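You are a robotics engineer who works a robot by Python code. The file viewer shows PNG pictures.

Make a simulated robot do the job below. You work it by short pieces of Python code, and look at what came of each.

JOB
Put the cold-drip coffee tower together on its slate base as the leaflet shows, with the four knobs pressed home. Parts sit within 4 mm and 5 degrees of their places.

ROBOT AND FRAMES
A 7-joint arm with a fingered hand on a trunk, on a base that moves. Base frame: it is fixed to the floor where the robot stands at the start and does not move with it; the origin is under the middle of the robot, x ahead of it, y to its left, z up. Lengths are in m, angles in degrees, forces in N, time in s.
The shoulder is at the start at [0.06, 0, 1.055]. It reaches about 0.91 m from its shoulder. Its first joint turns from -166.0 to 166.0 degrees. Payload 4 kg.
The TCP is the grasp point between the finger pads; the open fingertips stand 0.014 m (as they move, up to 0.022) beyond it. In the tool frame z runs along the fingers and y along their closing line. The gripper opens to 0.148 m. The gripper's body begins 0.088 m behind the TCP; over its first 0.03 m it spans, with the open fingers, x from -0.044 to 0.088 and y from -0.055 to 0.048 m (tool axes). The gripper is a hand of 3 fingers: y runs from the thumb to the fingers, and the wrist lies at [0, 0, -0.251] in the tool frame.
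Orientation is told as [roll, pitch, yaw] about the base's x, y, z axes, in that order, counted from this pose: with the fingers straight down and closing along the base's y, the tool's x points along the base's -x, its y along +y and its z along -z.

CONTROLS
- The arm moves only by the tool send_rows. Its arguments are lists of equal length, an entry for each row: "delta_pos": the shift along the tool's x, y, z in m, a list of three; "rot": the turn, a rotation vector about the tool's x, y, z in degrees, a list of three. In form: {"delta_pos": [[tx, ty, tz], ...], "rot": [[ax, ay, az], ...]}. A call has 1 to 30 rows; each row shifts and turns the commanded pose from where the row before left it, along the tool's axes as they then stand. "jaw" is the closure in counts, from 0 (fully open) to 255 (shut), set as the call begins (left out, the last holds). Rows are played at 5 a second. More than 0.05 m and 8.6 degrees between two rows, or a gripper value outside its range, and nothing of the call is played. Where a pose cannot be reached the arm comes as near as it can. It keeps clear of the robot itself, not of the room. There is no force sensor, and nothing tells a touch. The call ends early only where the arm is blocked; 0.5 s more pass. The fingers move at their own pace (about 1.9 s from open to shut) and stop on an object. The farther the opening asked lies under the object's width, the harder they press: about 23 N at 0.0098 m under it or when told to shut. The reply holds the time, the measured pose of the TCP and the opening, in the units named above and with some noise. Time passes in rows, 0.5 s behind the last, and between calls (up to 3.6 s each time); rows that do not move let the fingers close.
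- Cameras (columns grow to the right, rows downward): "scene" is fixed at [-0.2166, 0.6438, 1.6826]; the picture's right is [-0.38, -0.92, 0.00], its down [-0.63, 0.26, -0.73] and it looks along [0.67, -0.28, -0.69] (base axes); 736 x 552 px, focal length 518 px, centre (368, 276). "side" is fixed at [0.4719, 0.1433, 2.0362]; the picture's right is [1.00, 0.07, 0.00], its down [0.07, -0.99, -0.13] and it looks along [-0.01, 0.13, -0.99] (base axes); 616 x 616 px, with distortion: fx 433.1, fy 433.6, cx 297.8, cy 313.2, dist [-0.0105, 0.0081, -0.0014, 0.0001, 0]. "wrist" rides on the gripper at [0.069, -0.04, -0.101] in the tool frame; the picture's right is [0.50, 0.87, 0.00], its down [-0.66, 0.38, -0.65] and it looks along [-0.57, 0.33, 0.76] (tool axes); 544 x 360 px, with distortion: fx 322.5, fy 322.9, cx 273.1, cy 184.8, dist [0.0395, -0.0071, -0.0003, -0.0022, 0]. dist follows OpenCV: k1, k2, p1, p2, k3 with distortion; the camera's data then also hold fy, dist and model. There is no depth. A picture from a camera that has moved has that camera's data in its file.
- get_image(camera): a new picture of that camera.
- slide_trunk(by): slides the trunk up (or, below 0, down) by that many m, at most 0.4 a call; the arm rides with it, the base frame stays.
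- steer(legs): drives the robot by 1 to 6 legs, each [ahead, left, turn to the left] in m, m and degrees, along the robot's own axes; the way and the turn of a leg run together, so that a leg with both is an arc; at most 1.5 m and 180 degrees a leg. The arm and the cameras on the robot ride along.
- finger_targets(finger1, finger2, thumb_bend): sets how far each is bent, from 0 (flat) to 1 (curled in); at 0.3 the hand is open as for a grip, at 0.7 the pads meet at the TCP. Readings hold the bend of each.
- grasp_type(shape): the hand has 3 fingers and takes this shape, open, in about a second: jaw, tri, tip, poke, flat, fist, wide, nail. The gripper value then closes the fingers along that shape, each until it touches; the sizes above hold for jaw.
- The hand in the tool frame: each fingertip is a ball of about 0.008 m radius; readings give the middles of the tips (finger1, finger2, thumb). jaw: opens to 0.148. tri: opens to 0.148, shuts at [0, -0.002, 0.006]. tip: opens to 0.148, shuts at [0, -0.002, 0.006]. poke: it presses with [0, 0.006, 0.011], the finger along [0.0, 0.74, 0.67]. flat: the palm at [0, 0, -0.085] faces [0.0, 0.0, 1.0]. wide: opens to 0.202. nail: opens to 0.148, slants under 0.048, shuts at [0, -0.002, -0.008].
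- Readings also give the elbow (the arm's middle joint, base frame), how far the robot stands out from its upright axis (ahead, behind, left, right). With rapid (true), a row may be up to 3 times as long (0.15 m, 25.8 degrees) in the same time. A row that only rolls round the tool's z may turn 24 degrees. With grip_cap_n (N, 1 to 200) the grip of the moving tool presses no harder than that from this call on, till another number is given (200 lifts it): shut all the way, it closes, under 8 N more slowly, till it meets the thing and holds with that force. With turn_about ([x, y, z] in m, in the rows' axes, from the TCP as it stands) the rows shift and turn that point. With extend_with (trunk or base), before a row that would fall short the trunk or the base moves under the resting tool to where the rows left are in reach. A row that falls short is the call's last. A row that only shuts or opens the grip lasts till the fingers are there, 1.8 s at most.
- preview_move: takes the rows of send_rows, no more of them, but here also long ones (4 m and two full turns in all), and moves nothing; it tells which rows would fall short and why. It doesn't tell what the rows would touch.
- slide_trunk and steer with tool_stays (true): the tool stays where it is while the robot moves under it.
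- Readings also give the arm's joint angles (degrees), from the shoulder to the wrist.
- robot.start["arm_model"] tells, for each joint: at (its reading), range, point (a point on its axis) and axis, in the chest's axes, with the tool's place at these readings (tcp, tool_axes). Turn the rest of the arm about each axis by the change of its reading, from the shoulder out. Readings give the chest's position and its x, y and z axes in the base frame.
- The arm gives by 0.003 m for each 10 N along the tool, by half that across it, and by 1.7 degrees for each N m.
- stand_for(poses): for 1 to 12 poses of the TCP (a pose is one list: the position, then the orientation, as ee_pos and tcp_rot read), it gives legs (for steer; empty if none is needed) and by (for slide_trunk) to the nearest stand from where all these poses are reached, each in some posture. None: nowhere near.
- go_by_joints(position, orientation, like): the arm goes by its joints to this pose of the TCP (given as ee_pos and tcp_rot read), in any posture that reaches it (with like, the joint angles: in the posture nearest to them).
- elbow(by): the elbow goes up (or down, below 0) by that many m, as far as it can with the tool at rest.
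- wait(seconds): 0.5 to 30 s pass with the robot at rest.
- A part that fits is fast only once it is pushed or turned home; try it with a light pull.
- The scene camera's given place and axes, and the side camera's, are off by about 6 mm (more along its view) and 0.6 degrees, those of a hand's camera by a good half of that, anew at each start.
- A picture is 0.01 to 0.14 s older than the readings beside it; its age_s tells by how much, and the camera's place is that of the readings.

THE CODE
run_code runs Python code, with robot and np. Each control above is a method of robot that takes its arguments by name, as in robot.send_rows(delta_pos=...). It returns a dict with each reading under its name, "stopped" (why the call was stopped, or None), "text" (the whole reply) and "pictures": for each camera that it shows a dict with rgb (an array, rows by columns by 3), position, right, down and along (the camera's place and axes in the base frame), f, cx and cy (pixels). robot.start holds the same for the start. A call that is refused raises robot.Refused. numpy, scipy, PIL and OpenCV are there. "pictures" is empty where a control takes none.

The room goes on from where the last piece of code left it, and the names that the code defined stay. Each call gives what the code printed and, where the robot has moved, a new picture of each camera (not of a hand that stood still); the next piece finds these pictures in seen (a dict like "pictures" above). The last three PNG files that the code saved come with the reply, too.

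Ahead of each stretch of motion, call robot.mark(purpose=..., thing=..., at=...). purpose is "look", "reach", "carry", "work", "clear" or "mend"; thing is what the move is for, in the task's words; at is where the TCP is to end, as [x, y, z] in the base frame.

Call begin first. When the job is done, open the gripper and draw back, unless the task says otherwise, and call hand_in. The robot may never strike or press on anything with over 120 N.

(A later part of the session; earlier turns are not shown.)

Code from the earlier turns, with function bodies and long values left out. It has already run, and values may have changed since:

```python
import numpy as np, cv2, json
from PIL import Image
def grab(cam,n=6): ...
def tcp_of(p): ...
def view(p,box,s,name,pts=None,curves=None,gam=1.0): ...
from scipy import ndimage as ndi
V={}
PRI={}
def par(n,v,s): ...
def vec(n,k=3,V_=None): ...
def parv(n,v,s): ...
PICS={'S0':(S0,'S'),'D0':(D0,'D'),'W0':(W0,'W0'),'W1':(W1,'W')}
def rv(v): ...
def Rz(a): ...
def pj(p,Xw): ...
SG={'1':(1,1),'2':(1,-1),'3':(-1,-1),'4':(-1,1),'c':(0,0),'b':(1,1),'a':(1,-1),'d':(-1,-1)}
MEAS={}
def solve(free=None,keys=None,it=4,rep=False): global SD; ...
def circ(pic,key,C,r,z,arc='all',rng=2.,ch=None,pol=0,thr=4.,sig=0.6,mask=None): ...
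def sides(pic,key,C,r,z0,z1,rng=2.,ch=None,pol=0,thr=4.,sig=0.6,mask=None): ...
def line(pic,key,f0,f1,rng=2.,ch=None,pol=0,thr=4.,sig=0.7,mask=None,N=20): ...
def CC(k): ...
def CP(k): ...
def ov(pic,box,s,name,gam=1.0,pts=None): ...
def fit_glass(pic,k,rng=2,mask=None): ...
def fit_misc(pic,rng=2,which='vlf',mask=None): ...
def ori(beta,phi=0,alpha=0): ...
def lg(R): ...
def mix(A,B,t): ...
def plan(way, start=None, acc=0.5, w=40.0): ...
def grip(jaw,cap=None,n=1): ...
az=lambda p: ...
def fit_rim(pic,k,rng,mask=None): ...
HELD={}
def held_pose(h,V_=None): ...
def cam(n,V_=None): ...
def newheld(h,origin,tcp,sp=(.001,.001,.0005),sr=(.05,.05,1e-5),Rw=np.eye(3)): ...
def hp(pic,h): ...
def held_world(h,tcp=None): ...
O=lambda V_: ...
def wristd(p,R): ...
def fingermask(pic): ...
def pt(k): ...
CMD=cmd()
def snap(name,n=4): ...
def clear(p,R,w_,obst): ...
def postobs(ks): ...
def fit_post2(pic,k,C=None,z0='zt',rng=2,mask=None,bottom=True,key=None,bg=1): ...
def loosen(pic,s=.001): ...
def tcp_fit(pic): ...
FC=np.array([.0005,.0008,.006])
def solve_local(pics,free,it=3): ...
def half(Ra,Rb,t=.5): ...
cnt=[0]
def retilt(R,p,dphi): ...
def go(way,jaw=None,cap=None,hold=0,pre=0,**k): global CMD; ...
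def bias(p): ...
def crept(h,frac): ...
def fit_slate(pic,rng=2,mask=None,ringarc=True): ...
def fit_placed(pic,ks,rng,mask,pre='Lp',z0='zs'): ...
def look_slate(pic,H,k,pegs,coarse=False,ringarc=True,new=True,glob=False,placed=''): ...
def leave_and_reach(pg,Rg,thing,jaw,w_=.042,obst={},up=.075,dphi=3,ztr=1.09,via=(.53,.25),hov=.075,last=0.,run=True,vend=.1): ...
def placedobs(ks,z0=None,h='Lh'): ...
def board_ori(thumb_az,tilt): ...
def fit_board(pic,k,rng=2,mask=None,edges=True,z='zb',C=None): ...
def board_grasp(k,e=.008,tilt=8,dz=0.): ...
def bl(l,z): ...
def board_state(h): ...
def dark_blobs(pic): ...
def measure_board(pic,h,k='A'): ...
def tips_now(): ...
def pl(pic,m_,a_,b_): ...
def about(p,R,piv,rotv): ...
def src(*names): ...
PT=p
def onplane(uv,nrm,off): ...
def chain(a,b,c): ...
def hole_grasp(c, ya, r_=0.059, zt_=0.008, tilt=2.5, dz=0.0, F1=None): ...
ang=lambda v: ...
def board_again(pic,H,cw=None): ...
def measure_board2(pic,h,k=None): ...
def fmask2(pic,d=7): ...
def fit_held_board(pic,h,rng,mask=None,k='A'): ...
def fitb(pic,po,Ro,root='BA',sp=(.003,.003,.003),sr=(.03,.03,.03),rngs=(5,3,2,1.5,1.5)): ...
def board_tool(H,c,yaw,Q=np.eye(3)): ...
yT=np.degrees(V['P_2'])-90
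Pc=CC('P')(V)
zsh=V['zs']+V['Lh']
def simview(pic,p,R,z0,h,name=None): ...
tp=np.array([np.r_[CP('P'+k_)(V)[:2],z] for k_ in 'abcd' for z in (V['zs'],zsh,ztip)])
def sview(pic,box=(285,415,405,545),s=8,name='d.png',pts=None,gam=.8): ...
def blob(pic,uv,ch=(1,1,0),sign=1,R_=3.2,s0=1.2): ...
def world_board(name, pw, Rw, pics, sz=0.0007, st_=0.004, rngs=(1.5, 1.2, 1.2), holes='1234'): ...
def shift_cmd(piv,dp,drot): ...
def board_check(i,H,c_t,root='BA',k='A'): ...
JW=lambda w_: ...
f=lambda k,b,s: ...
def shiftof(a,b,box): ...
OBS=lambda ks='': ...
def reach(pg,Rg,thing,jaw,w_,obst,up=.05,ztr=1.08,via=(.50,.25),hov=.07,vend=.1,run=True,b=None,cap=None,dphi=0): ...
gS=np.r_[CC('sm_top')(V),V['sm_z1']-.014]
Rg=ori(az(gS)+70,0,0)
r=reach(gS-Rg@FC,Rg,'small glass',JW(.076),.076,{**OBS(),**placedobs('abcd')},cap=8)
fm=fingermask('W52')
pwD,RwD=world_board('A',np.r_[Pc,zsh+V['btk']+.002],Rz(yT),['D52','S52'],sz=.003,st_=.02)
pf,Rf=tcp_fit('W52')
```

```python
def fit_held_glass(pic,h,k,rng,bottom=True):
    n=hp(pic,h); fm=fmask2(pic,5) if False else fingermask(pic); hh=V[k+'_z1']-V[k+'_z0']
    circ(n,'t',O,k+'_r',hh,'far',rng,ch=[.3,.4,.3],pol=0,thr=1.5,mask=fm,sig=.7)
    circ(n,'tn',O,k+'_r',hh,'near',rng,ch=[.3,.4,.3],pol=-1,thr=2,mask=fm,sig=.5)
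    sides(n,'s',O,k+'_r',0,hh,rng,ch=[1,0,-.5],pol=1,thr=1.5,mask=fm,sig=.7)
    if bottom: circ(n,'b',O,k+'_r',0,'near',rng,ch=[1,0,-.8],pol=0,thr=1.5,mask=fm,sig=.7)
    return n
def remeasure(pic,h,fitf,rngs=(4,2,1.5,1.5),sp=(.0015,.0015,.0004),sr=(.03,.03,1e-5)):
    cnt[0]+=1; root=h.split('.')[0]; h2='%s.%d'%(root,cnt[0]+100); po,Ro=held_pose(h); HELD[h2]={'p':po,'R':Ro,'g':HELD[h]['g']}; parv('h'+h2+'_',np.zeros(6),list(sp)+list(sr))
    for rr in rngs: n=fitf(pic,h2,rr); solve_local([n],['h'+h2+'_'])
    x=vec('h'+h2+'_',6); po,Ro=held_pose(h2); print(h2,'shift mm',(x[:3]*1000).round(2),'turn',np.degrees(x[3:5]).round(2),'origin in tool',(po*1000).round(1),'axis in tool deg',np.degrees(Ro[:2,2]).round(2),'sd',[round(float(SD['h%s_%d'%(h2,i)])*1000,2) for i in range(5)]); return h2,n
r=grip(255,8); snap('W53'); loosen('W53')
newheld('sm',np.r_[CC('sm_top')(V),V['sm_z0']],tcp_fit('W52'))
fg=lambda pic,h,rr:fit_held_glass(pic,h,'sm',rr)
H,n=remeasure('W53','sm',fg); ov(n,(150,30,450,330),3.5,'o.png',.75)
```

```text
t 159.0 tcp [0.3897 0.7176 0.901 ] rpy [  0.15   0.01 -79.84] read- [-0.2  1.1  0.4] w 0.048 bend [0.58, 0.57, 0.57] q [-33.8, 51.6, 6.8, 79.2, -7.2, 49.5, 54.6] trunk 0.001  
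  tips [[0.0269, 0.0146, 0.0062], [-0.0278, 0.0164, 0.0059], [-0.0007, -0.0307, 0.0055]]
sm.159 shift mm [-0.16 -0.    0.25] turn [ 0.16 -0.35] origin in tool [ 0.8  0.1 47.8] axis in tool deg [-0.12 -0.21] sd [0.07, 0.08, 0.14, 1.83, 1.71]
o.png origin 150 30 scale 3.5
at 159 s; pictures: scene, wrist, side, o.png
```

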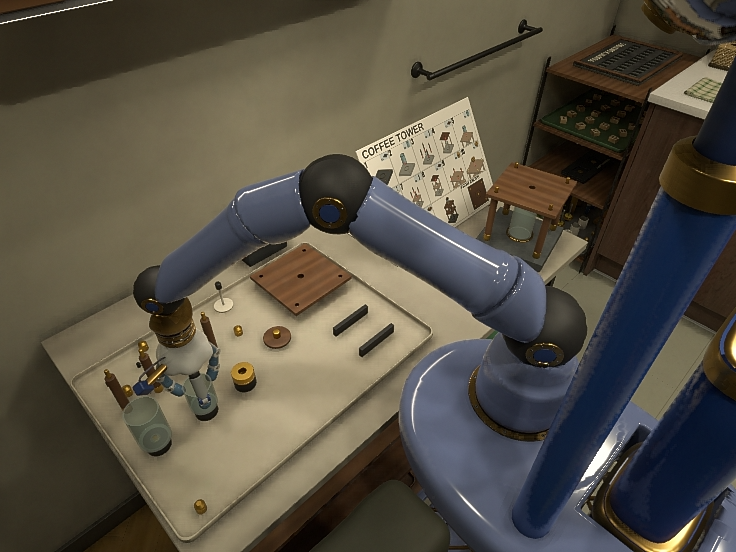

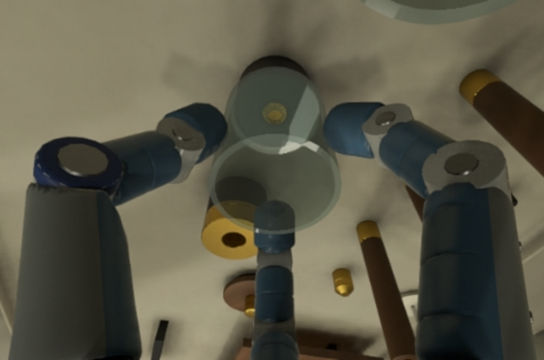

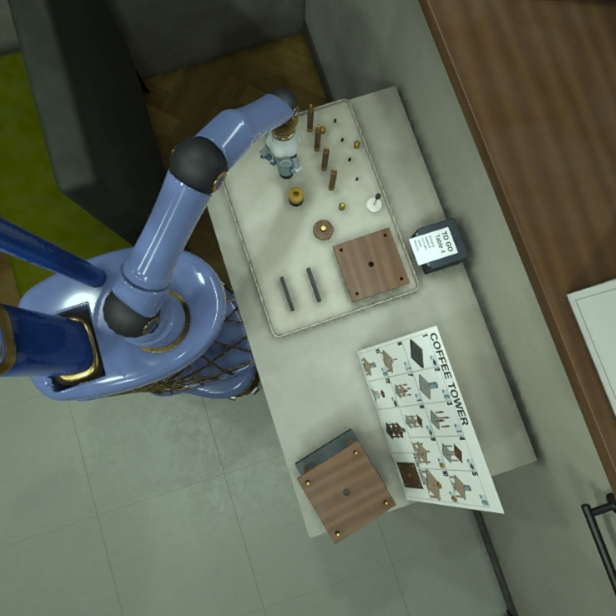

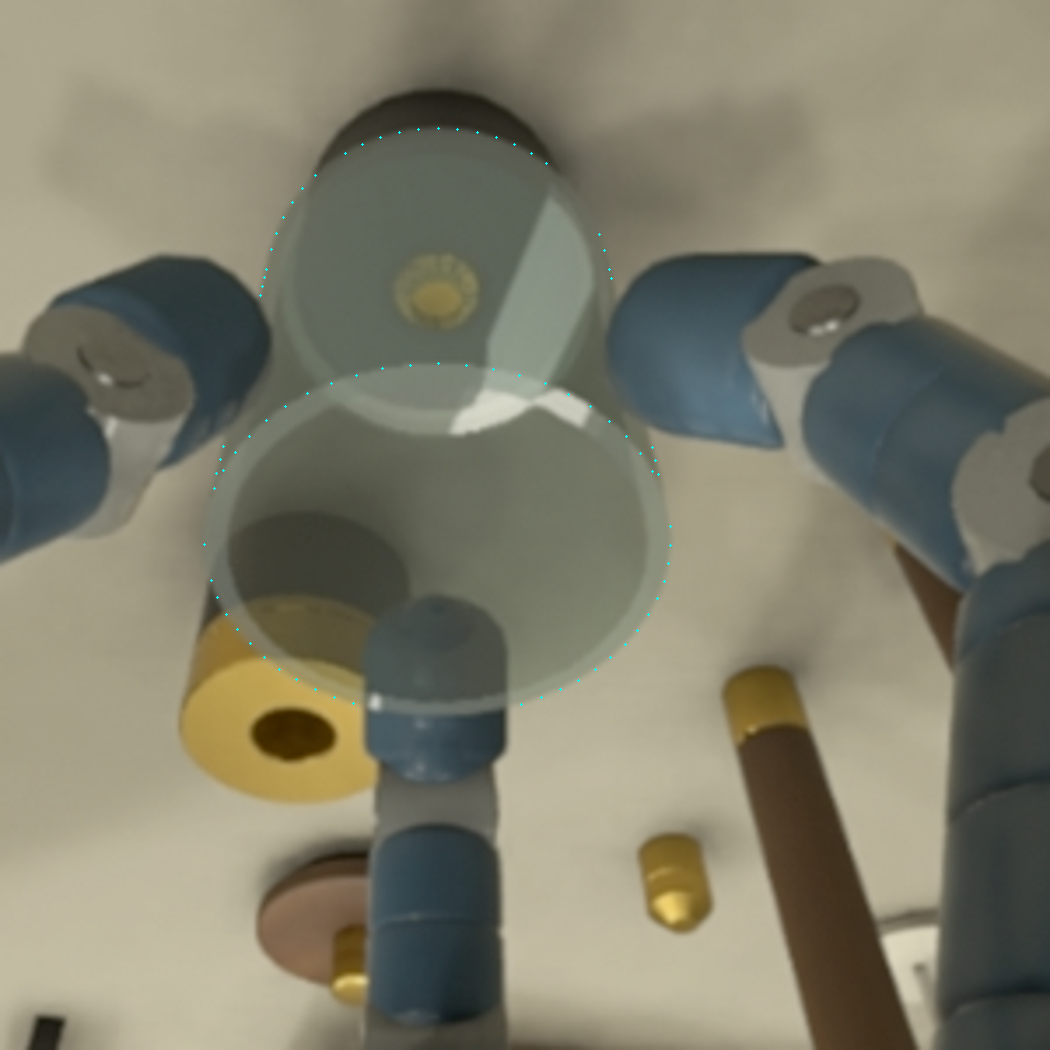

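```python
zA=0.9875; ztip=V['zs']+V['Lh']+V['th']
def simb(pic,p,R,z,pins=.013):
    im=(255*(PICS[pic][0]['rgb']/255.)**.7).astype(np.uint8).copy(); t=np.linspace(0,1,40)[:,None]; Q=[]
    cs=[np.r_[Pc,z]+Rz(yT)@np.array([sx*.085,sy*.085,0]) for sx,sy in((1,1),(1,-1),(-1,-1),(-1,1))]
    Q+=[(q,(255,0,0)) for i in range(4) for q in cs[i]*(1-t)+cs[i-1]*t]
    Q+=[(np.r_[CP('P'+k_)(V)[:2],z_],(255,255,0)) for k_ in 'abcd' for z_ in np.linspace(z,z+pins,6)]
    Q+=[(np.r_[Pc+.0077*np.array([np.cos(a),np.sin(a)]),z],(0,255,0)) for a in np.linspace(0,6.28,14)]
    for q,col in Q:
        q=R.T@(q-p); v=q-PT['position']
        if v@PT['along']>.6*np.linalg.norm(v): cv2.circle(im,tuple(int(x) for x in pj(PT,[q])[0]),1,col,-1)
    return im
ims=[]; po,Ro=held_pose(H)
for hv in (.045,.025):
    for be in (35,55,80):
        R=ori(be); ims.append(simb('W53',np.r_[Pc,zA+hv]-R@po,R,zA))
Image.fromarray(np.vstack([np.hstack(ims[:3]),np.hstack(ims[3:])])).save('m.png')
```

```text
at 159 s; pictures: m.png
```

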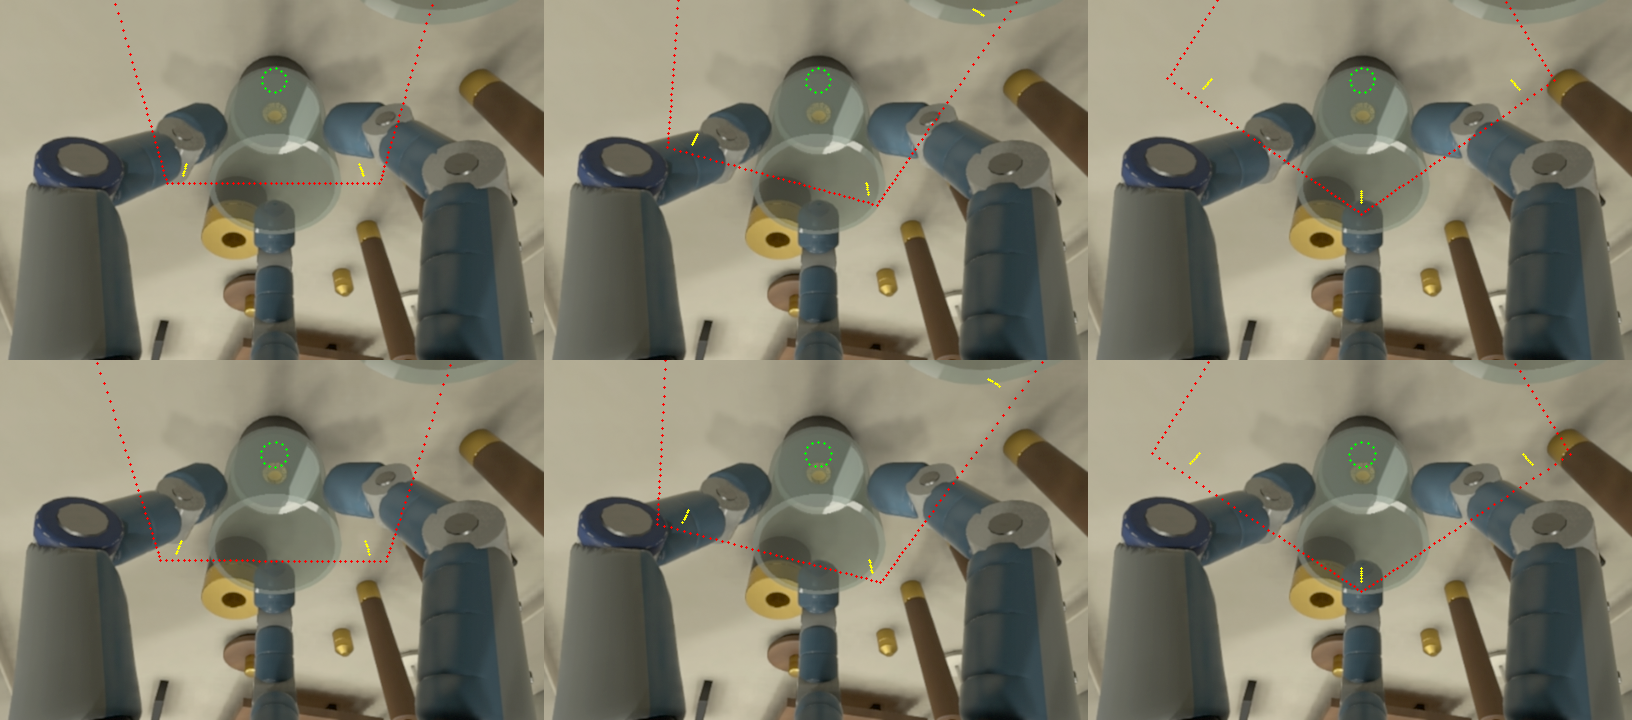

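```python
def carry(H,tg,Rt,thing,hov,lift=.12,ztr=1.11,via=(.52,.26),zend=None,run=True,b=None,vlift=.14,blend=.05):
    p0,R0=CMD; po,Ro=held_pose(H); ph_=np.array(tg)+[0,0,hov]-Rt@po; ph_=ph_+(bias(ph_)*(1 if wristd(ph_,Rt)>.6 else .6) if b is None else b); zend=zend or ph_[2]+.035
    way=[(p0+[0,0,lift],R0,blend,vlift),([*via,ztr],half(R0,Rt),.2,.24),([ph_[0]-.003,ph_[1]+.005,zend],Rt,min(.05,zend-ph_[2]),.24),(ph_,Rt,0,.1)]
    out=plan(way,CMD); print('max reach',max(wristd(*o) for o in out).round(4),'rows',len(out)-1)
    if not run: print(np.array([p+R@po for p,R in out]).round(3).tolist()); return
    robot.mark(purpose='carry',thing=thing,at=(ph_-[0,0,hov]).round(4).tolist()); return go(way)
def upright(H,R):
    po,Ro=held_pose(H); z_=R@Ro[:,2]; ax=np.cross(z_,[0,0,1]); s_=np.linalg.norm(ax); return rv(ax/max(s_,1e-9)*np.arcsin(s_))@R
carry(H,np.r_[Pc,zA],upright(H,ori(80)),'small glass',.042,run=False,ztr=1.12)
r=carry(H,np.r_[Pc,zA],upright(H,ori(80)),'small glass',.042,ztr=1.12)
snap('W54'); loosen('W54'); H,n=remeasure('W54',H,fg); ov(n,(60,0,500,300),2.5,'o.png',.75)
```

```text
max reach 0.6404 rows 25
[[0.389, 0.719, 0.854], [0.389, 0.719, 0.867], [0.389, 0.719, 0.894], [0.389, 0.719, 0.922], [0.391, 0.714, 0.951], [0.398, 0.689, 0.978], [0.41, 0.645, 0.99], [0.423, 0.601, 0.999], [0.436, 0.556, 1.009], [0.449, 0.511, 1.019], [0.461, 0.466, 1.028], [0.474, 0.421, 1.038], [0.487, 0.376, 1.046], [0.499, 0.331, 1.053], [0.51, 0.285, 1.059], [0.521, 0.239, 1.063], [0.532, 0.193, 1.066], [0.542, 0.146, 1.068], [0.552, 0.1, 1.069], [0.562, 0.053, 1.069], [0.571, 0.007, 1.068], [0.58, -0.04, 1.067], [0.589, -0.086, 1.066], [0.597, -0.121, 1.059], [0.6, -0.134, 1.04], [0.601, -0.136, 1.03]]
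max reach 0.6404 rows 25
t 164.5 tcp [ 0.5998 -0.1385  1.0771] rpy [  -0.35    0.08 -130.01] read- [1.1 0.8 0.2] w 0.048 bend [0.58, 0.57, 0.57] q [51.8, 54.2, -21.1, 43.1, 17.2, 85.2, -4.1] trunk 0.001  
  rows 25 err mm [-1.14 -1.84 -1.21] deg [ 0.24 -0.02 -0.01]
sm.160 shift mm [0.32 0.48 0.1 ] turn [-0.6   0.08] origin in tool [ 0.8  0.3 47.7] axis in tool deg [ 0.45 -0.03] sd [0.07, 0.07, 0.16, 1.83, 1.79]
o.png origin 60 0 scale 2.5
at 164 s; pictures: scene, wrist, side, o.png
```

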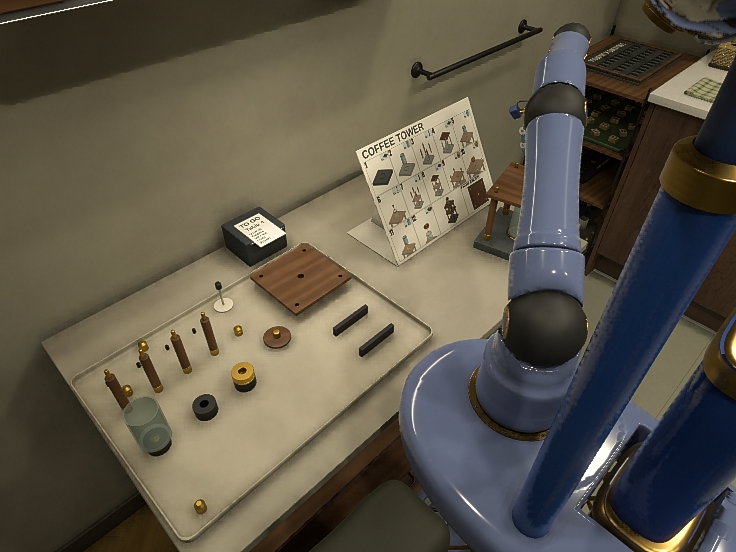

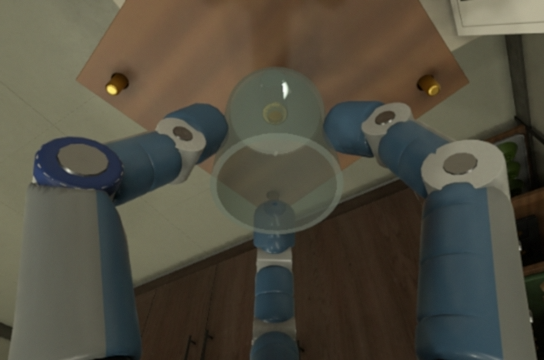

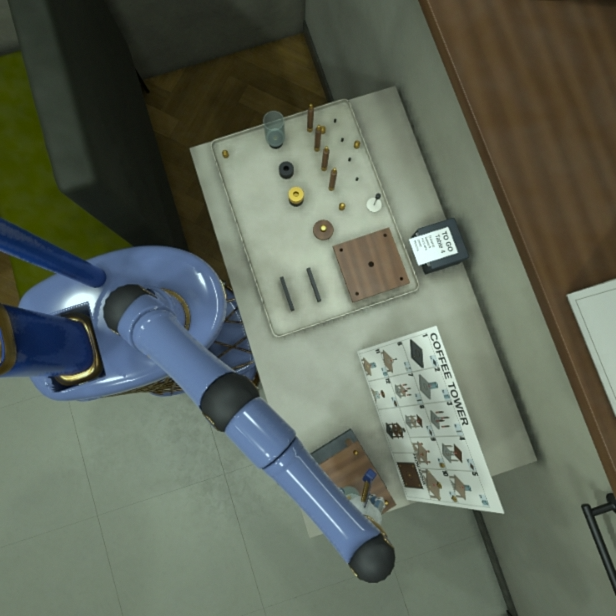

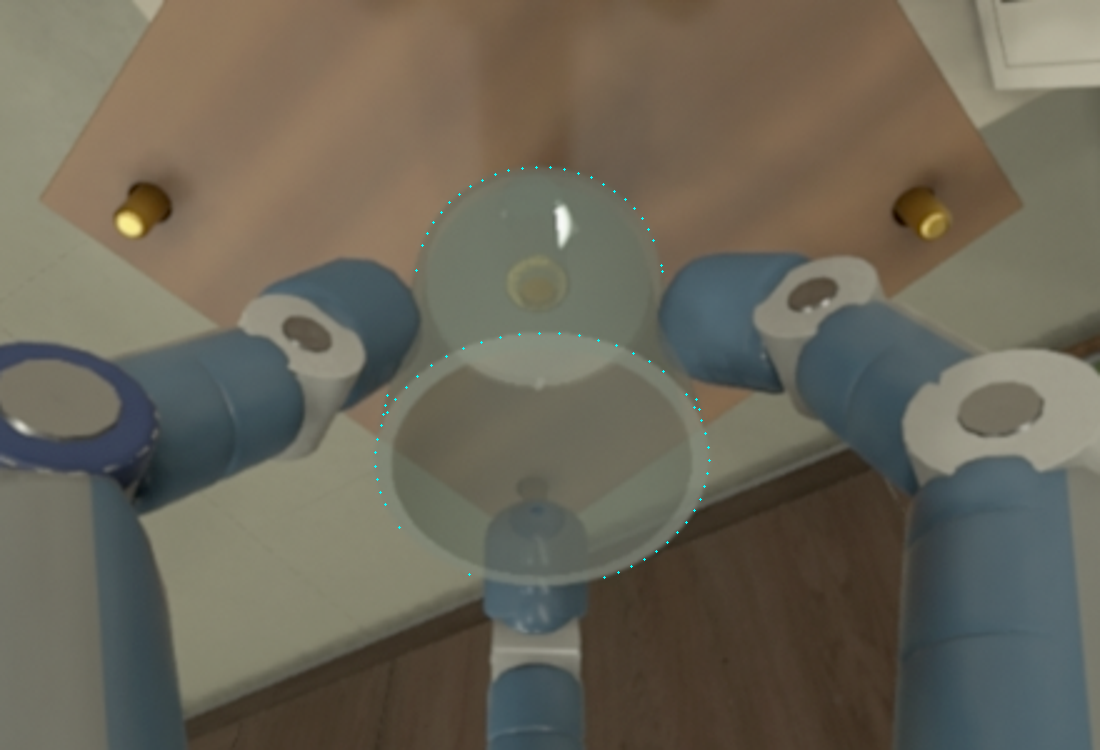

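```python
def fit_board_edges(pic,h,rng,mask,k='A',centre=False,holes=''):
    n=hp(pic,h); fm=fmask2(pic); im=ndi.gaussian_filter(PICS[pic][0]['rgb'].astype(float),(.8,.8,0)); brown=(im[...,0]>im[...,1]*1.13)&(im[...,0]>im[...,2]*1.25); p=cam(n)
    g=lambda q:(np.clip(q[:,1].round().astype(int),0,359),np.clip(q[:,0].round().astype(int),0,543))
    for a_,b_ in ('12','23','34','41'):
        A_,B_=bl(SG[a_],0)(V)[0],bl(SG[b_],0)(V)[0]; out=(A_+B_)/2/V['bs']; facing=(p['position']-(A_+B_)/2)@out>0; dz=-V['btk'] if facing else 0
        ts=np.linspace(0,1,21)[:,None]; Xs=A_*(1-ts)+B_*ts; vis=((Xs-p['position'])@p['along'])/np.linalg.norm(Xs-p['position'],axis=1)>.7
        if vis.sum()<2: continue
        Xm=Xs[vis]; e_=np.diff(pj(p,Xm[[0,-1]]),axis=0)[0]; e_/=np.linalg.norm(e_); nrm=np.array([e_[1],-e_[0]]); xm=Xm.mean(0); nrm*=np.sign((pj(p,[xm+out*.005])[0]-pj(p,[xm])[0])@nrm)
        mk=lambda uv,nrm=nrm:fm(uv)&mask(uv)&brown[g(uv-nrm*(rng+2))]&~brown[g(uv+nrm*(rng+2))]
        line(n,'e'+a_,bl(SG[a_],dz),bl(SG[b_],dz),rng,ch=[-1,.5,.5],thr=1.5,mask=mk,N=70,sig=.5)
    if centre: circ(n,'hc',O,k+'cr',0,'all',rng,ch=[1,0,0],pol=1,thr=5,mask=lambda uv:fm(uv)&mask(uv),sig=.4)
    for h_ in holes: circ(n,'h'+h_,(lambda s_:lambda V_:np.array(s_)*V_['hs'])(SG[h_]),k+'hr',0,'near',min(rng,2),ch=[1,0,0],pol=1,thr=5,mask=lambda uv:fm(uv)&mask(uv),sig=.6)
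    return n
def hullmask(n,curves,marg=3):
    p=cam(n); hull=cv2.convexHull(np.vstack([pj(p,c_) for c_ in curves]).astype(np.float32))
    return lambda uv:np.array([cv2.pointPolygonTest(hull,(float(u),float(v)),True)<-marg for u,v in uv])
def ring(r_,z,c=(0,0)): a=np.linspace(0,2*np.pi,30); return np.c_[c[0]+r_*np.cos(a),c[1]+r_*np.sin(a),np.full(30,z)]
ALL=lambda uv:np.ones(len(uv),bool)
def see_board(pic,cw,mask=ALL,root='TA',sr=.003,rngs=(7,4,2,1.5,1.5),yaw=None,**kw):
    pf,Rf=tcp_of(PICS[pic][0]); cnt[0]+=1; h='%s.%d'%(root,cnt[0]+100); HELD[h]={'p':Rf.T@(np.array(cw)-pf),'R':Rf.T@Rz(yT if yaw is None else yaw),'g':np.zeros(3)}; parv('h'+h+'_',np.zeros(6),[.003,.003,.002,sr,sr,.02])
    for rr in rngs: n=fit_board_edges(pic,h,rr,mask,**kw); solve_local([n],['h'+h+'_'])
    pw,Rw=held_world(h,(pf,Rf)); print(h,'world',pw.round(4),'rot',np.degrees(lg(Rw@Rz(yT if yaw is None else yaw).T)).round(2),'sd',[round(float(SD['h%s_%d'%(h,i)])*1000,2) for i in range(6)]); return h,n
def rel(H,hb,lever=(0,0,0),target=(0,0,0),show=True):
    # place and lean of the held thing, in world axes, from its target on the board
    po,Ro=held_pose(H); pb,Rb=held_pose(hb); R=CMD[1]; d=R@((po+Ro@np.array(lever,float))-(pb+Rb@np.array(target,float))); lean=np.degrees((R@Ro)[:2,2])
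    if show: print('>> held - target mm',(d*1000).round(2),'lean deg',lean.round(2))
    return d
gm=hullmask(n,[ring(.0258,0),ring(.0258,.0603)])
hb,nb=see_board('W54',np.r_[Pc,zA],gm,sr=.02)
hb,nb=see_board('W54',np.r_[Pc,zA],gm); ov(nb,(0,0,544,300),2,'o.png',.75); d=rel(H,hb,(0,0,-.018))
```

```text
TA.161 world [ 0.5993 -0.1358  0.991 ] rot [-0.29 -0.02 -0.02] sd [0.15, 0.14, 0.11, 3.79, 3.8, 1.79]
TA.162 world [ 0.5993 -0.1359  0.9911] rot [-0.1  -0.02 -0.04] sd [0.1, 0.1, 0.09, 2.36, 2.36, 1.3]
o.png origin 0 0 scale 2
>> held - target mm [ 0.97 -1.94 20.34] lean deg [0.51 0.32]
at 164 s; pictures: o.png
```

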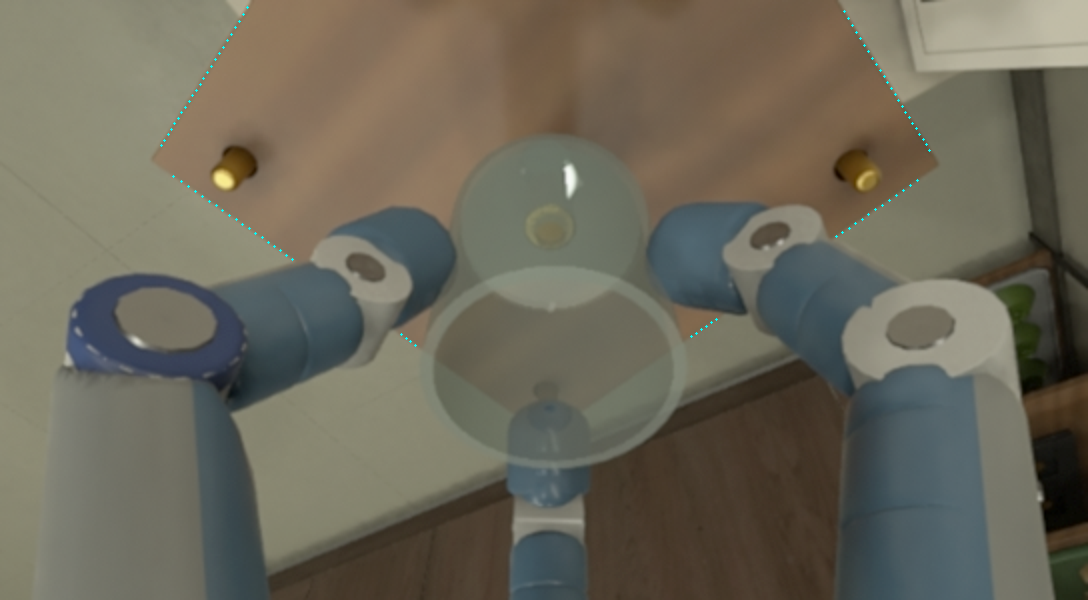

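```python
V['btk']=.012; PRI['btk']=(.012,.0001); zA=.990
def align(H,hb,lever,target,dz,level=True):
    # commanded pose that puts the held lever point dz above the target, upright
    d=rel(H,hb,lever,target,False); po,Ro=held_pose(H); piv=CMD[0]+CMD[1]@(po+Ro@np.array(lever,float)); R=upright(H,CMD[1]) if level else CMD[1]; Q=R@CMD[1].T
    return piv-d+[0,0,dz]+Q@(CMD[0]-piv),R
pa,Ra=align(H,hb,(0,0,-.018),(0,0,0),.006); r=go([(pa,Ra,0,.04)])
snap('W55'); loosen('W55'); H,n=remeasure('W55',H,fg,(2,1.5,1.5)); gm=hullmask(n,[ring(.0258,0),ring(.0258,.0603)])
hb,nb=see_board('W55',np.r_[Pc,zA],gm); ov(nb,(0,0,544,300),2,'o.png',.75); d=rel(H,hb,(0,0,-.018))
```

```text
t 165.4 tcp [ 0.5997 -0.135   1.0617] rpy [   0.2     0.28 -129.94] read- [ 0.5 -0.9  1.7] w 0.0479 bend [0.58, 0.57, 0.57] q [50.9, 53.0, -21.0, 48.2, 17.2, 80.9, -4.7] trunk 0.001  
  rows 3 err mm [ 0.3   0.12 -2.23] deg [-0.28 -0.07  0.05]
sm.163 shift mm [ 0.44 -0.    0.07] turn [0.46 0.47] origin in tool [ 1.1  0.5 47.6] axis in tool deg [-0.09  0.35] sd [0.07, 0.07, 0.16, 1.76, 1.72]
TA.164 world [ 0.6001 -0.1346  0.9907] rot [-0.05 -0.04  0.04] sd [0.09, 0.09, 0.09, 2.06, 2.03, 1.2]
o.png origin 0 0 scale 2
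>> held - target mm [1.05 0.28 5.39] lean deg [-0.05 -0.65]
at 165 s; pictures: scene, wrist, side, o.png
```

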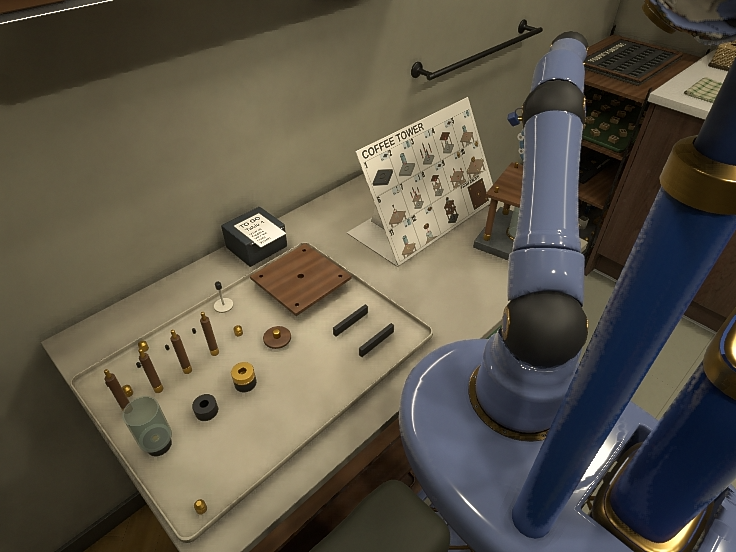

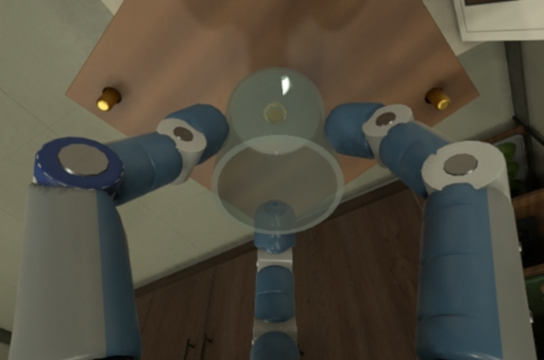

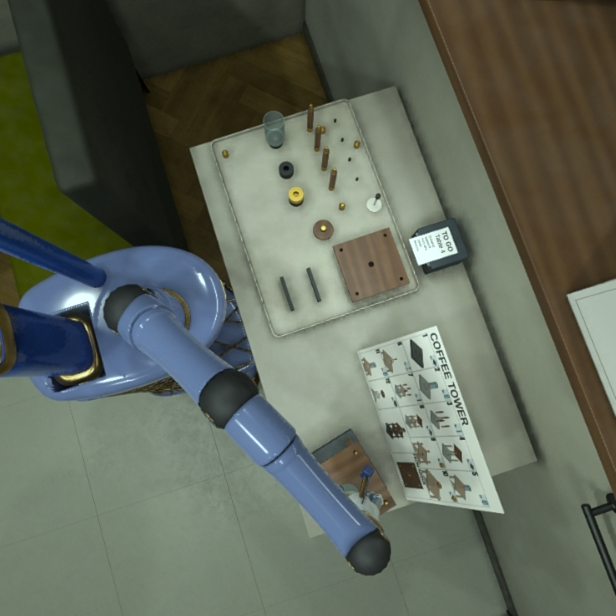

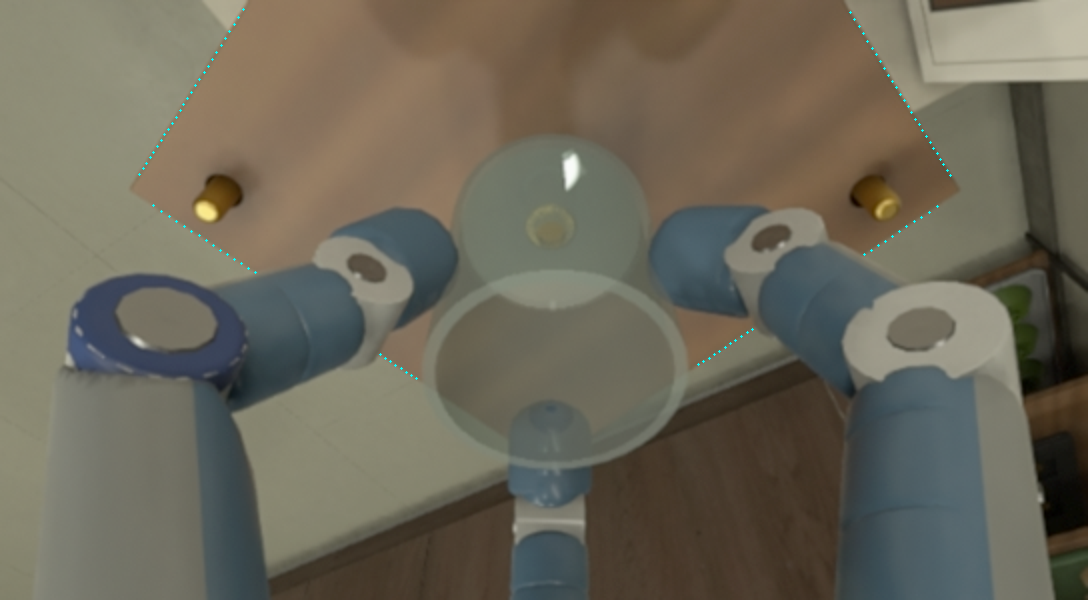

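```python
print(pj(cam(n),[[0,0,0],[0,0,.004],[0,0,-.018]]).round(1),(549.5/2-.25,226/2-.25))
pa,Ra=align(H,hb,(0,0,-.018),(0,0,0),0,level=False); r=go([(pa+[0,0,.003],Ra,.001,.02),(pa-[0,0,.011],Ra,0,.025)])
snap('W56'); loosen('W56'); H,n=remeasure('W56',H,fg,(2,1.5,1.5),sp=(.0015,.0015,.002)); gm=hullmask(n,[ring(.0258,0),ring(.0258,.0603)])
hb,nb=see_board('W56',np.r_[Pc,zA],gm); ov(nb,(0,0,544,300),2,'o.png',.75); d=rel(H,hb,(0,0,0))
```

```text
[[275.5 114.9]
 [275.6 118.7]
 [275.1  99.4]] (274.5, 112.75)
t 166.4 tcp [ 0.5977 -0.1365  1.0446] rpy [   0.05    0.28 -130.08] read- [2.5 0.1 2. ] w 0.0479 bend [0.58, 0.57, 0.57] q [50.8, 53.5, -20.8, 50.3, 17.3, 78.5, -5.1] trunk 0.001  
  rows 4 err mm [-0.65 -1.08 -2.95] deg [-0.18  0.05 -0.09]
sm.165 shift mm [-0.03 -0.03  0.08] turn [-0.12  0.04] origin in tool [ 1.   0.4 47.5] axis in tool deg [0.03 0.41] sd [0.07, 0.08, 0.16, 1.77, 1.73]
TA.166 world [ 0.5986 -0.1353  0.9902] rot [-0.12 -0.   -0.08] sd [0.08, 0.08, 0.08, 1.79, 1.79, 1.08]
o.png origin 0 0 scale 2
>> held - target mm [ 0.24 -0.57  6.87] lean deg [ 0.06 -0.6 ]
at 166 s; pictures: scene, wrist, side, o.png
```

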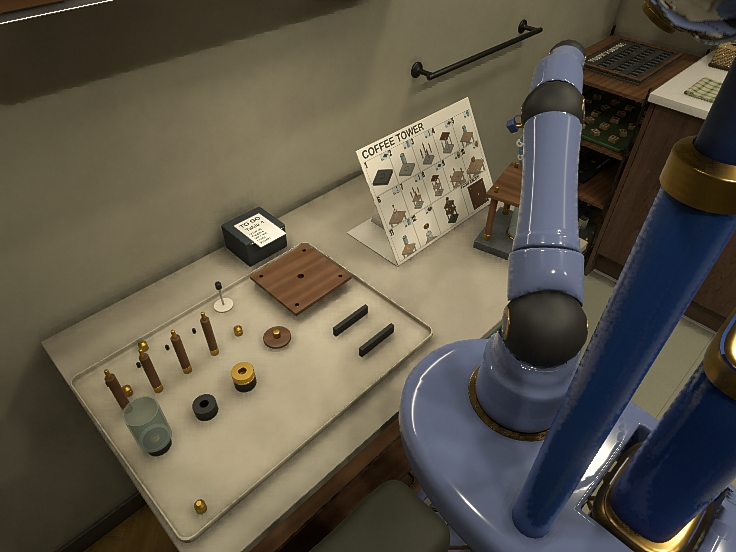

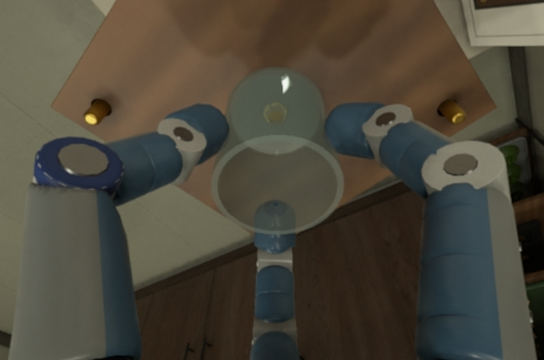

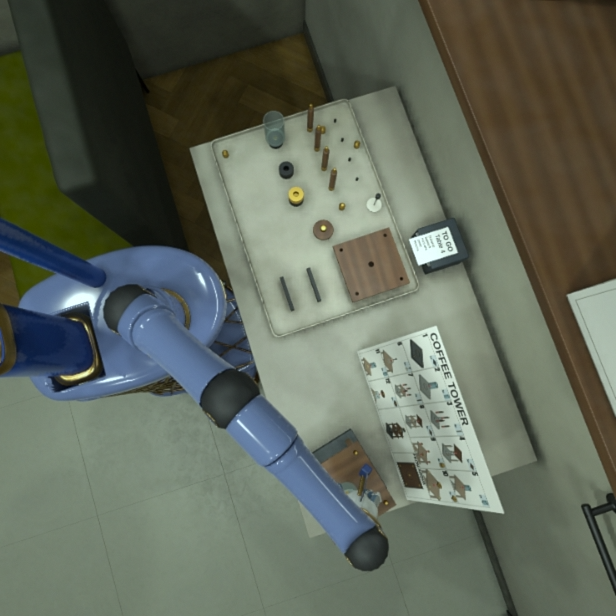

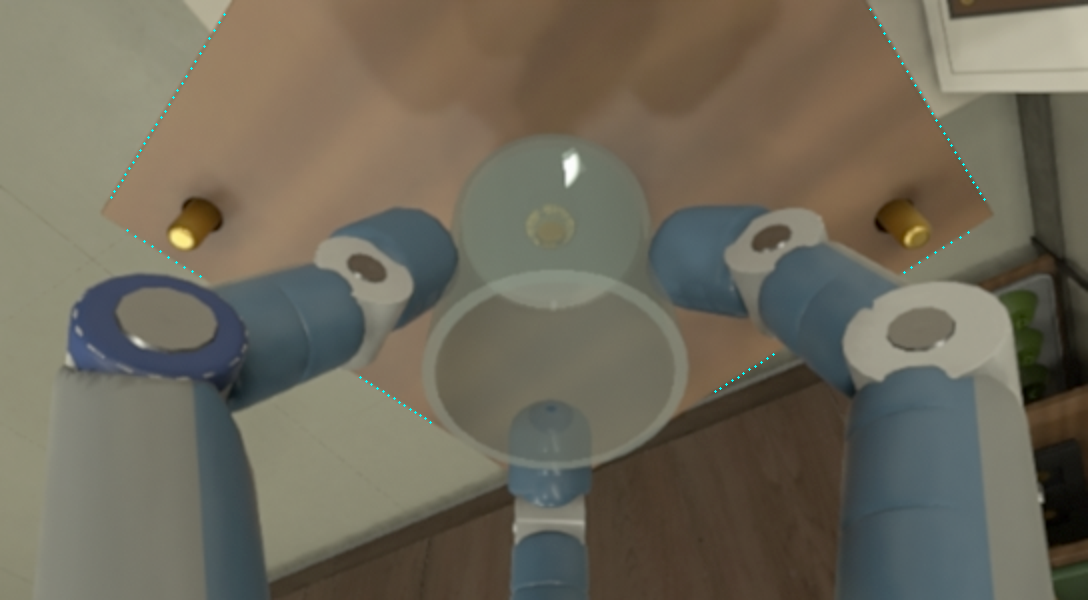

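```python
r=go([(CMD[0]+[0,.0003,-.007],CMD[1],0,.02)])
snap('W57'); loosen('W57'); H,n=remeasure('W57',H,fg,(2,1.5,1.5),sp=(.0015,.0015,.002)); gm=hullmask(n,[ring(.0258,0),ring(.0258,.0603)])
hb,nb=see_board('W57',np.r_[Pc,zA],gm); d=rel(H,hb,(0,0,0))
```

```text
t 167.1 tcp [ 0.5967 -0.1351  1.0407] rpy [   0.37    0.28 -130.  ] read- [1.7 0.4 1.2] w 0.048 bend [0.58, 0.57, 0.57] q [50.6, 53.3, -20.8, 51.6, 17.3, 77.3, -5.2] trunk 0.001  
  rows 2 err mm [-1.71  0.03  0.17] deg [-0.38 -0.19 -0.  ]
sm.167 shift mm [ 0.03 -0.01  0.53] turn [-0.17 -0.44] origin in tool [ 0.8  0.7 47. ] axis in tool deg [0.28 0.01] sd [0.07, 0.08, 0.15, 1.79, 1.77]
TA.168 world [ 0.5985 -0.1349  0.9908] rot [-0.1  -0.1   0.01] sd [0.07, 0.07, 0.09, 1.61, 1.78, 1.02]
>> held - target mm [-0.36 -0.01  2.94] lean deg [-0.08 -0.16]
at 167 s; pictures: scene, wrist, side
```

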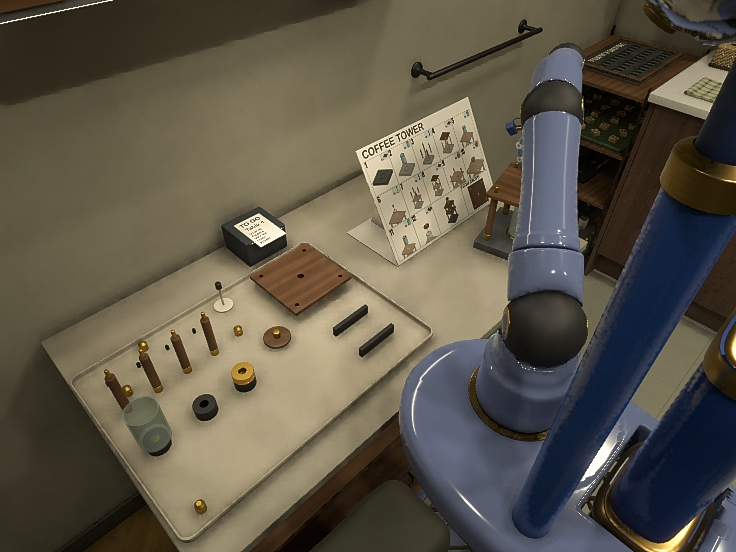

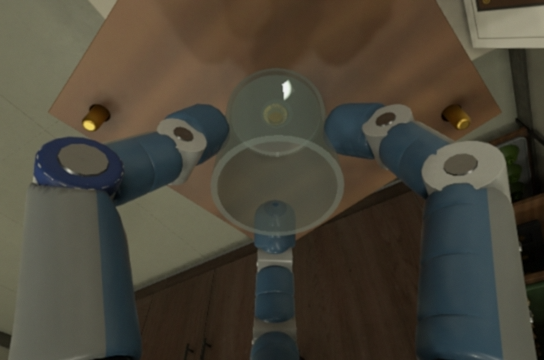

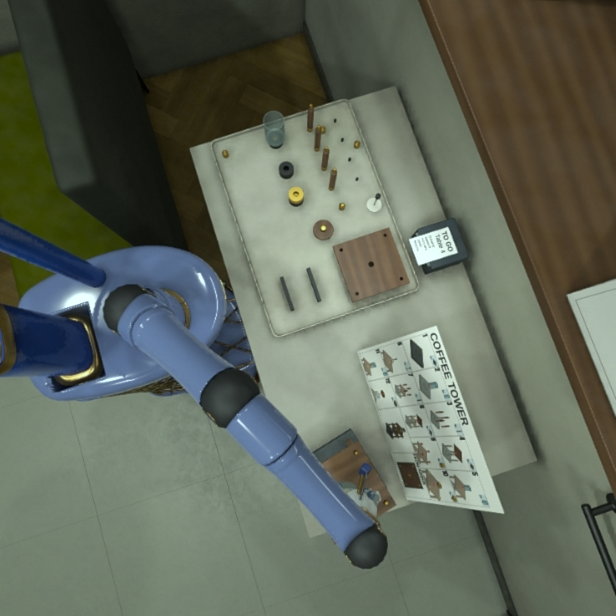

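```python
robot.mark(purpose='clear',thing='small glass',at=(CMD[0]+[0,0,.05]).round(4).tolist())
r=grip(JW(.07))
snap('W58'); H,n=remeasure('W58',H,fg,(3,2,1.5,1.5),sp=(.002,.002,.003)); gm=hullmask(n,[ring(.0258,0),ring(.0258,.0603)]); hb,nb=see_board('W58',np.r_[Pc,zA],gm); d=rel(H,hb,(0,0,0))
print({k:round(V[k],4) for k in V if k.startswith(('fd','fk'))})
for k in ('S52','D52','W52'): print(k,pj(cam(k),[[*CC('fk')(V),z] for z in (.8244,.88,.893)]).round(1).tolist())
Image.fromarray(np.hstack([view(cam('S52'),(205,270,245,320),14,None,None,[np.array([[*CC('fk')(V),z] for z in np.arange(.83,.901,.01)])]),view(cam('D52'),(355,180,395,230),14,None,None,[np.array([[*CC('fk')(V),z] for z in np.arange(.83,.901,.01)])])])).save('m.png')
```

```text
t 168.5 tcp [ 0.5978 -0.1347  1.0393] rpy [   0.2     0.32 -129.97] read- [ 1.9  0.1 -0.6] w 0.0696 bend [0.51, 0.52, 0.51] q [50.6, 53.4, -20.8, 51.6, 17.3, 77.2, -5.2] trunk 0.001  
  tips [[0.0376, 0.0208, 0.0057], [-0.0356, 0.021, 0.0065], [0.0, -0.0431, 0.0043]]
sm.169 shift mm [-0.29 -0.03  2.67] turn [-0.11 -0.09] origin in tool [ 0.8  0.5 44.3] axis in tool deg [ 0.4  -0.06] sd [0.06, 0.07, 0.15, 1.62, 1.56]
TA.170 world [ 0.5994 -0.1345  0.9917] rot [-0.11 -0.08 -0.03] sd [0.07, 0.08, 0.1, 1.76, 1.82, 1.02]
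>> held - target mm [-0.44  0.11  3.22] lean deg [-0.06 -0.02]
{'fk_0': np.float64(0.6532), 'fk_1': np.float64(0.6336), 'fd_r': np.float64(0.0218), 'fd_z': np.float64(0.8315)}
S52 [[223.6, 306.2], [218.9, 289.2], [217.8, 285.0]]
D52 [[373.4, 205.2], [376.7, 197.7], [377.5, 195.9]]
W52 [[410.0, 299.5], [429.9, 355.1], [435.5, 370.6]]
at 169 s; pictures: scene, wrist, side, m.png
```

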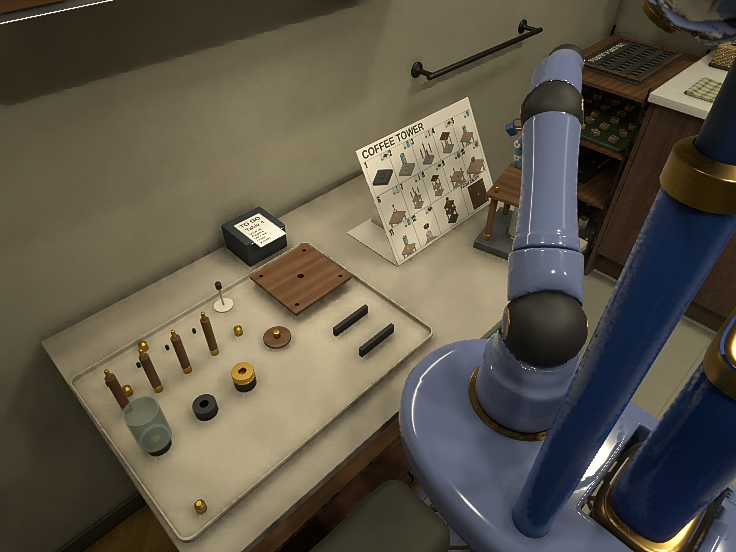

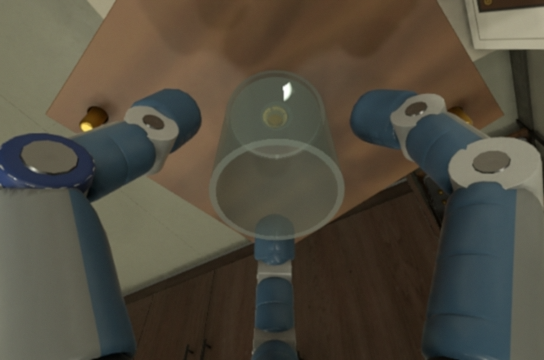

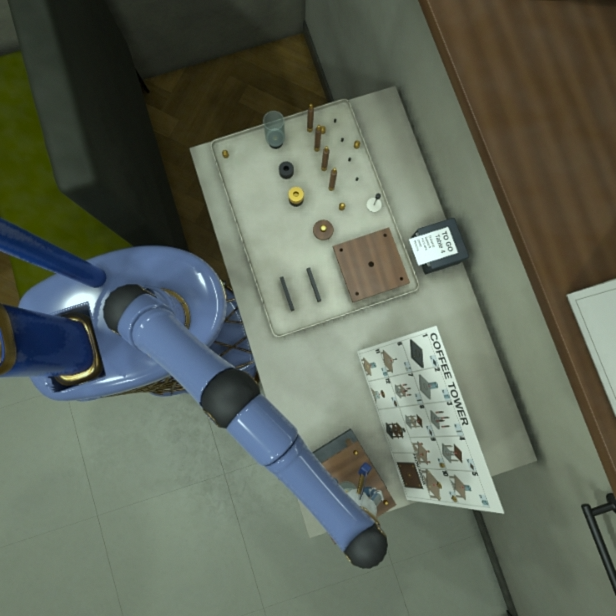

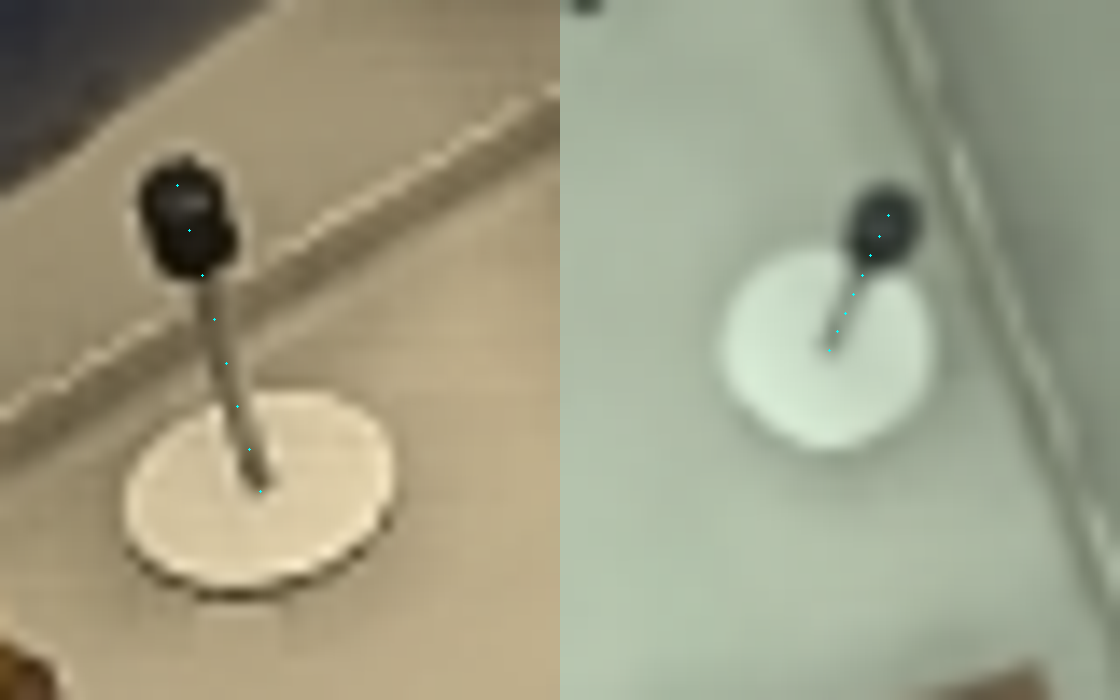

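```python
gF=np.r_[CC('fk')(V),.894]; Rg=ori(az(gF)+90,4,az(gF)); print(wristd(gF-Rg@FC,Rg))
ob={**OBS(['sm','fk']),'glassT':(Pc,.026,1.056),'fkn':(CC('fk')(V),.007,.90),'boardB':(np.array([.67,.5]),.06,.857)}
# fingers are narrowed only once they are above the rim: first a short rise, in the same sweep
p0,R0=CMD; pg=gF-Rg@FC; tgt=pg+bias(pg)
way=[(p0+[-.004,.003,.06],R0,.02,.15),([.54,.2,1.10],half(R0,Rg),.2,.24),(tgt+[-.004,-.003,.075],retilt(Rg,tgt,1.5),.04,.24),(tgt,Rg,0,.1)]
out=plan(way,CMD); print(len(out),max(wristd(*o) for o in out)); print([min(clear(*o,.07 if i<6 else .04,ob).items(),key=lambda x:x[1]) for i,o in enumerate(out)])
```

```text
0.6503440774253103
24 0.6525379089363441
[('glassT', 7.8), ('glassT', 7.2), ('glassT', 15.8), ('glassT', 30.2), ('glassT', 31.8), ('glassT', 59.7), ('glassT', 106.9), ('glassT', 143.9), ('glassT', 184.1), ('glassT', 226.0), ('glassT', 268.9), ('boardB', 266.0), ('boardB', 232.2), ('boardB', 202.0), ('boardB', 177.4), ('boardB', 160.7), ('boardB', 146.0), ('fkn', 115.6), ('fkn', 83.9), ('fkn', 64.6), ('fkn', 40.7), ('fkn', 22.6), ('fkn', 12.6), ('fkn', 11.8)]
at 169 s; pictures: none, as the robot has not moved
```

```python
print(min(min(clear(*o,.07,ob).values()) for o in out[3:]))
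robot.mark(purpose='reach',thing='filter',at=pg.round(4).tolist()); r=go(way)
snap('W59'); loosen('W59'); fm=fingermask('W59')
par('fk_r',.0065,.002); par('fk_z0',.884,.004); par('fk_z1',.900,.004); par('fs_r',.0018,.001); par('fd_z0',.826,.003)
def fit_filter(pic,rng,mask,C=None,dz=lambda V_:0.):
    C=C or CC('fk'); Z=lambda k,e=0:(lambda V_:V_[k]+e+dz(V_))
    circ(pic,'fdt',C,'fd_r',Z('fd_z'),'far',rng,ch=[0,0,1],pol=-1,thr=4,mask=mask,sig=.5)
    circ(pic,'fdn',C,'fd_r',Z('fd_z'),'near',min(rng,3),ch=[.3,.3,.4],pol=-1,thr=4,mask=mask,sig=.5)
    sides(pic,'fks',C,'fk_r',Z('fk_z0'),Z('fk_z1',-.002),rng,ch=[.3,.3,.4],pol=1,thr=5,mask=mask,sig=.4)
    circ(pic,'fkt',C,'fk_r',Z('fk_z1'),'far',rng,ch=[.3,.3,.4],pol=1,thr=5,mask=mask,sig=.5)
    circ(pic,'fkb',C,'fk_r',Z('fk_z0'),'near',rng,ch=[.3,.3,.4],pol=1,thr=5,mask=mask,sig=.5)
for rr in (6,3,1.5,1.5):
    fit_filter('W59',rr,fm); fit_misc('W59',min(rr,3),'l',fm); fit_board('W59','B',min(rr,3),fm); solve_local(['W59'],['nW59','fk_r','fk_z'])
print(vec('nW59',6)*1000,{k:round(V[k],4) for k in V if k.startswith(('fd','fk'))}); ov('W59',(0,0,544,360),2,'o.png',.75)
pf,Rf=tcp_fit('W59'); print('knob middle in tool',(Rf.T@(np.r_[CC('fk')(V),(V['fk_z1']+V['fk_z0'])/2]-pf)*1000).round(1))
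```

```text
26.8
t 173.7 tcp [0.6531 0.6338 0.9   ] rpy [  3.76   1.99 -83.76] read- [ 1.3  0.9 -0.6] w 0.0698 bend [0.51, 0.52, 0.51] q [-14.9, 73.9, -1.9, 33.5, 1.8, 68.4, 29.6] trunk 0.001  
  rows 23 err mm [-0.85 -0.27 -0.88] deg [ 0.02 -0.29 -0.12]
[ 0.0329 -0.5702  0.2857  0.2583  0.0064  0.2979] {'fk_0': np.float64(0.6532), 'fk_1': np.float64(0.6336), 'fd_r': np.float64(0.0218), 'fd_z': np.float64(0.8315), 'fk_r': np.float64(0.0068), 'fk_z0': np.float64(0.8855), 'fk_z1': np.float64(0.8988), 'fd_z0': 0.826}
o.png origin 0 0 scale 2
knob middle in tool [ 0.  -0.4  8.1]
at 174 s; pictures: scene, wrist, side, o.png
```

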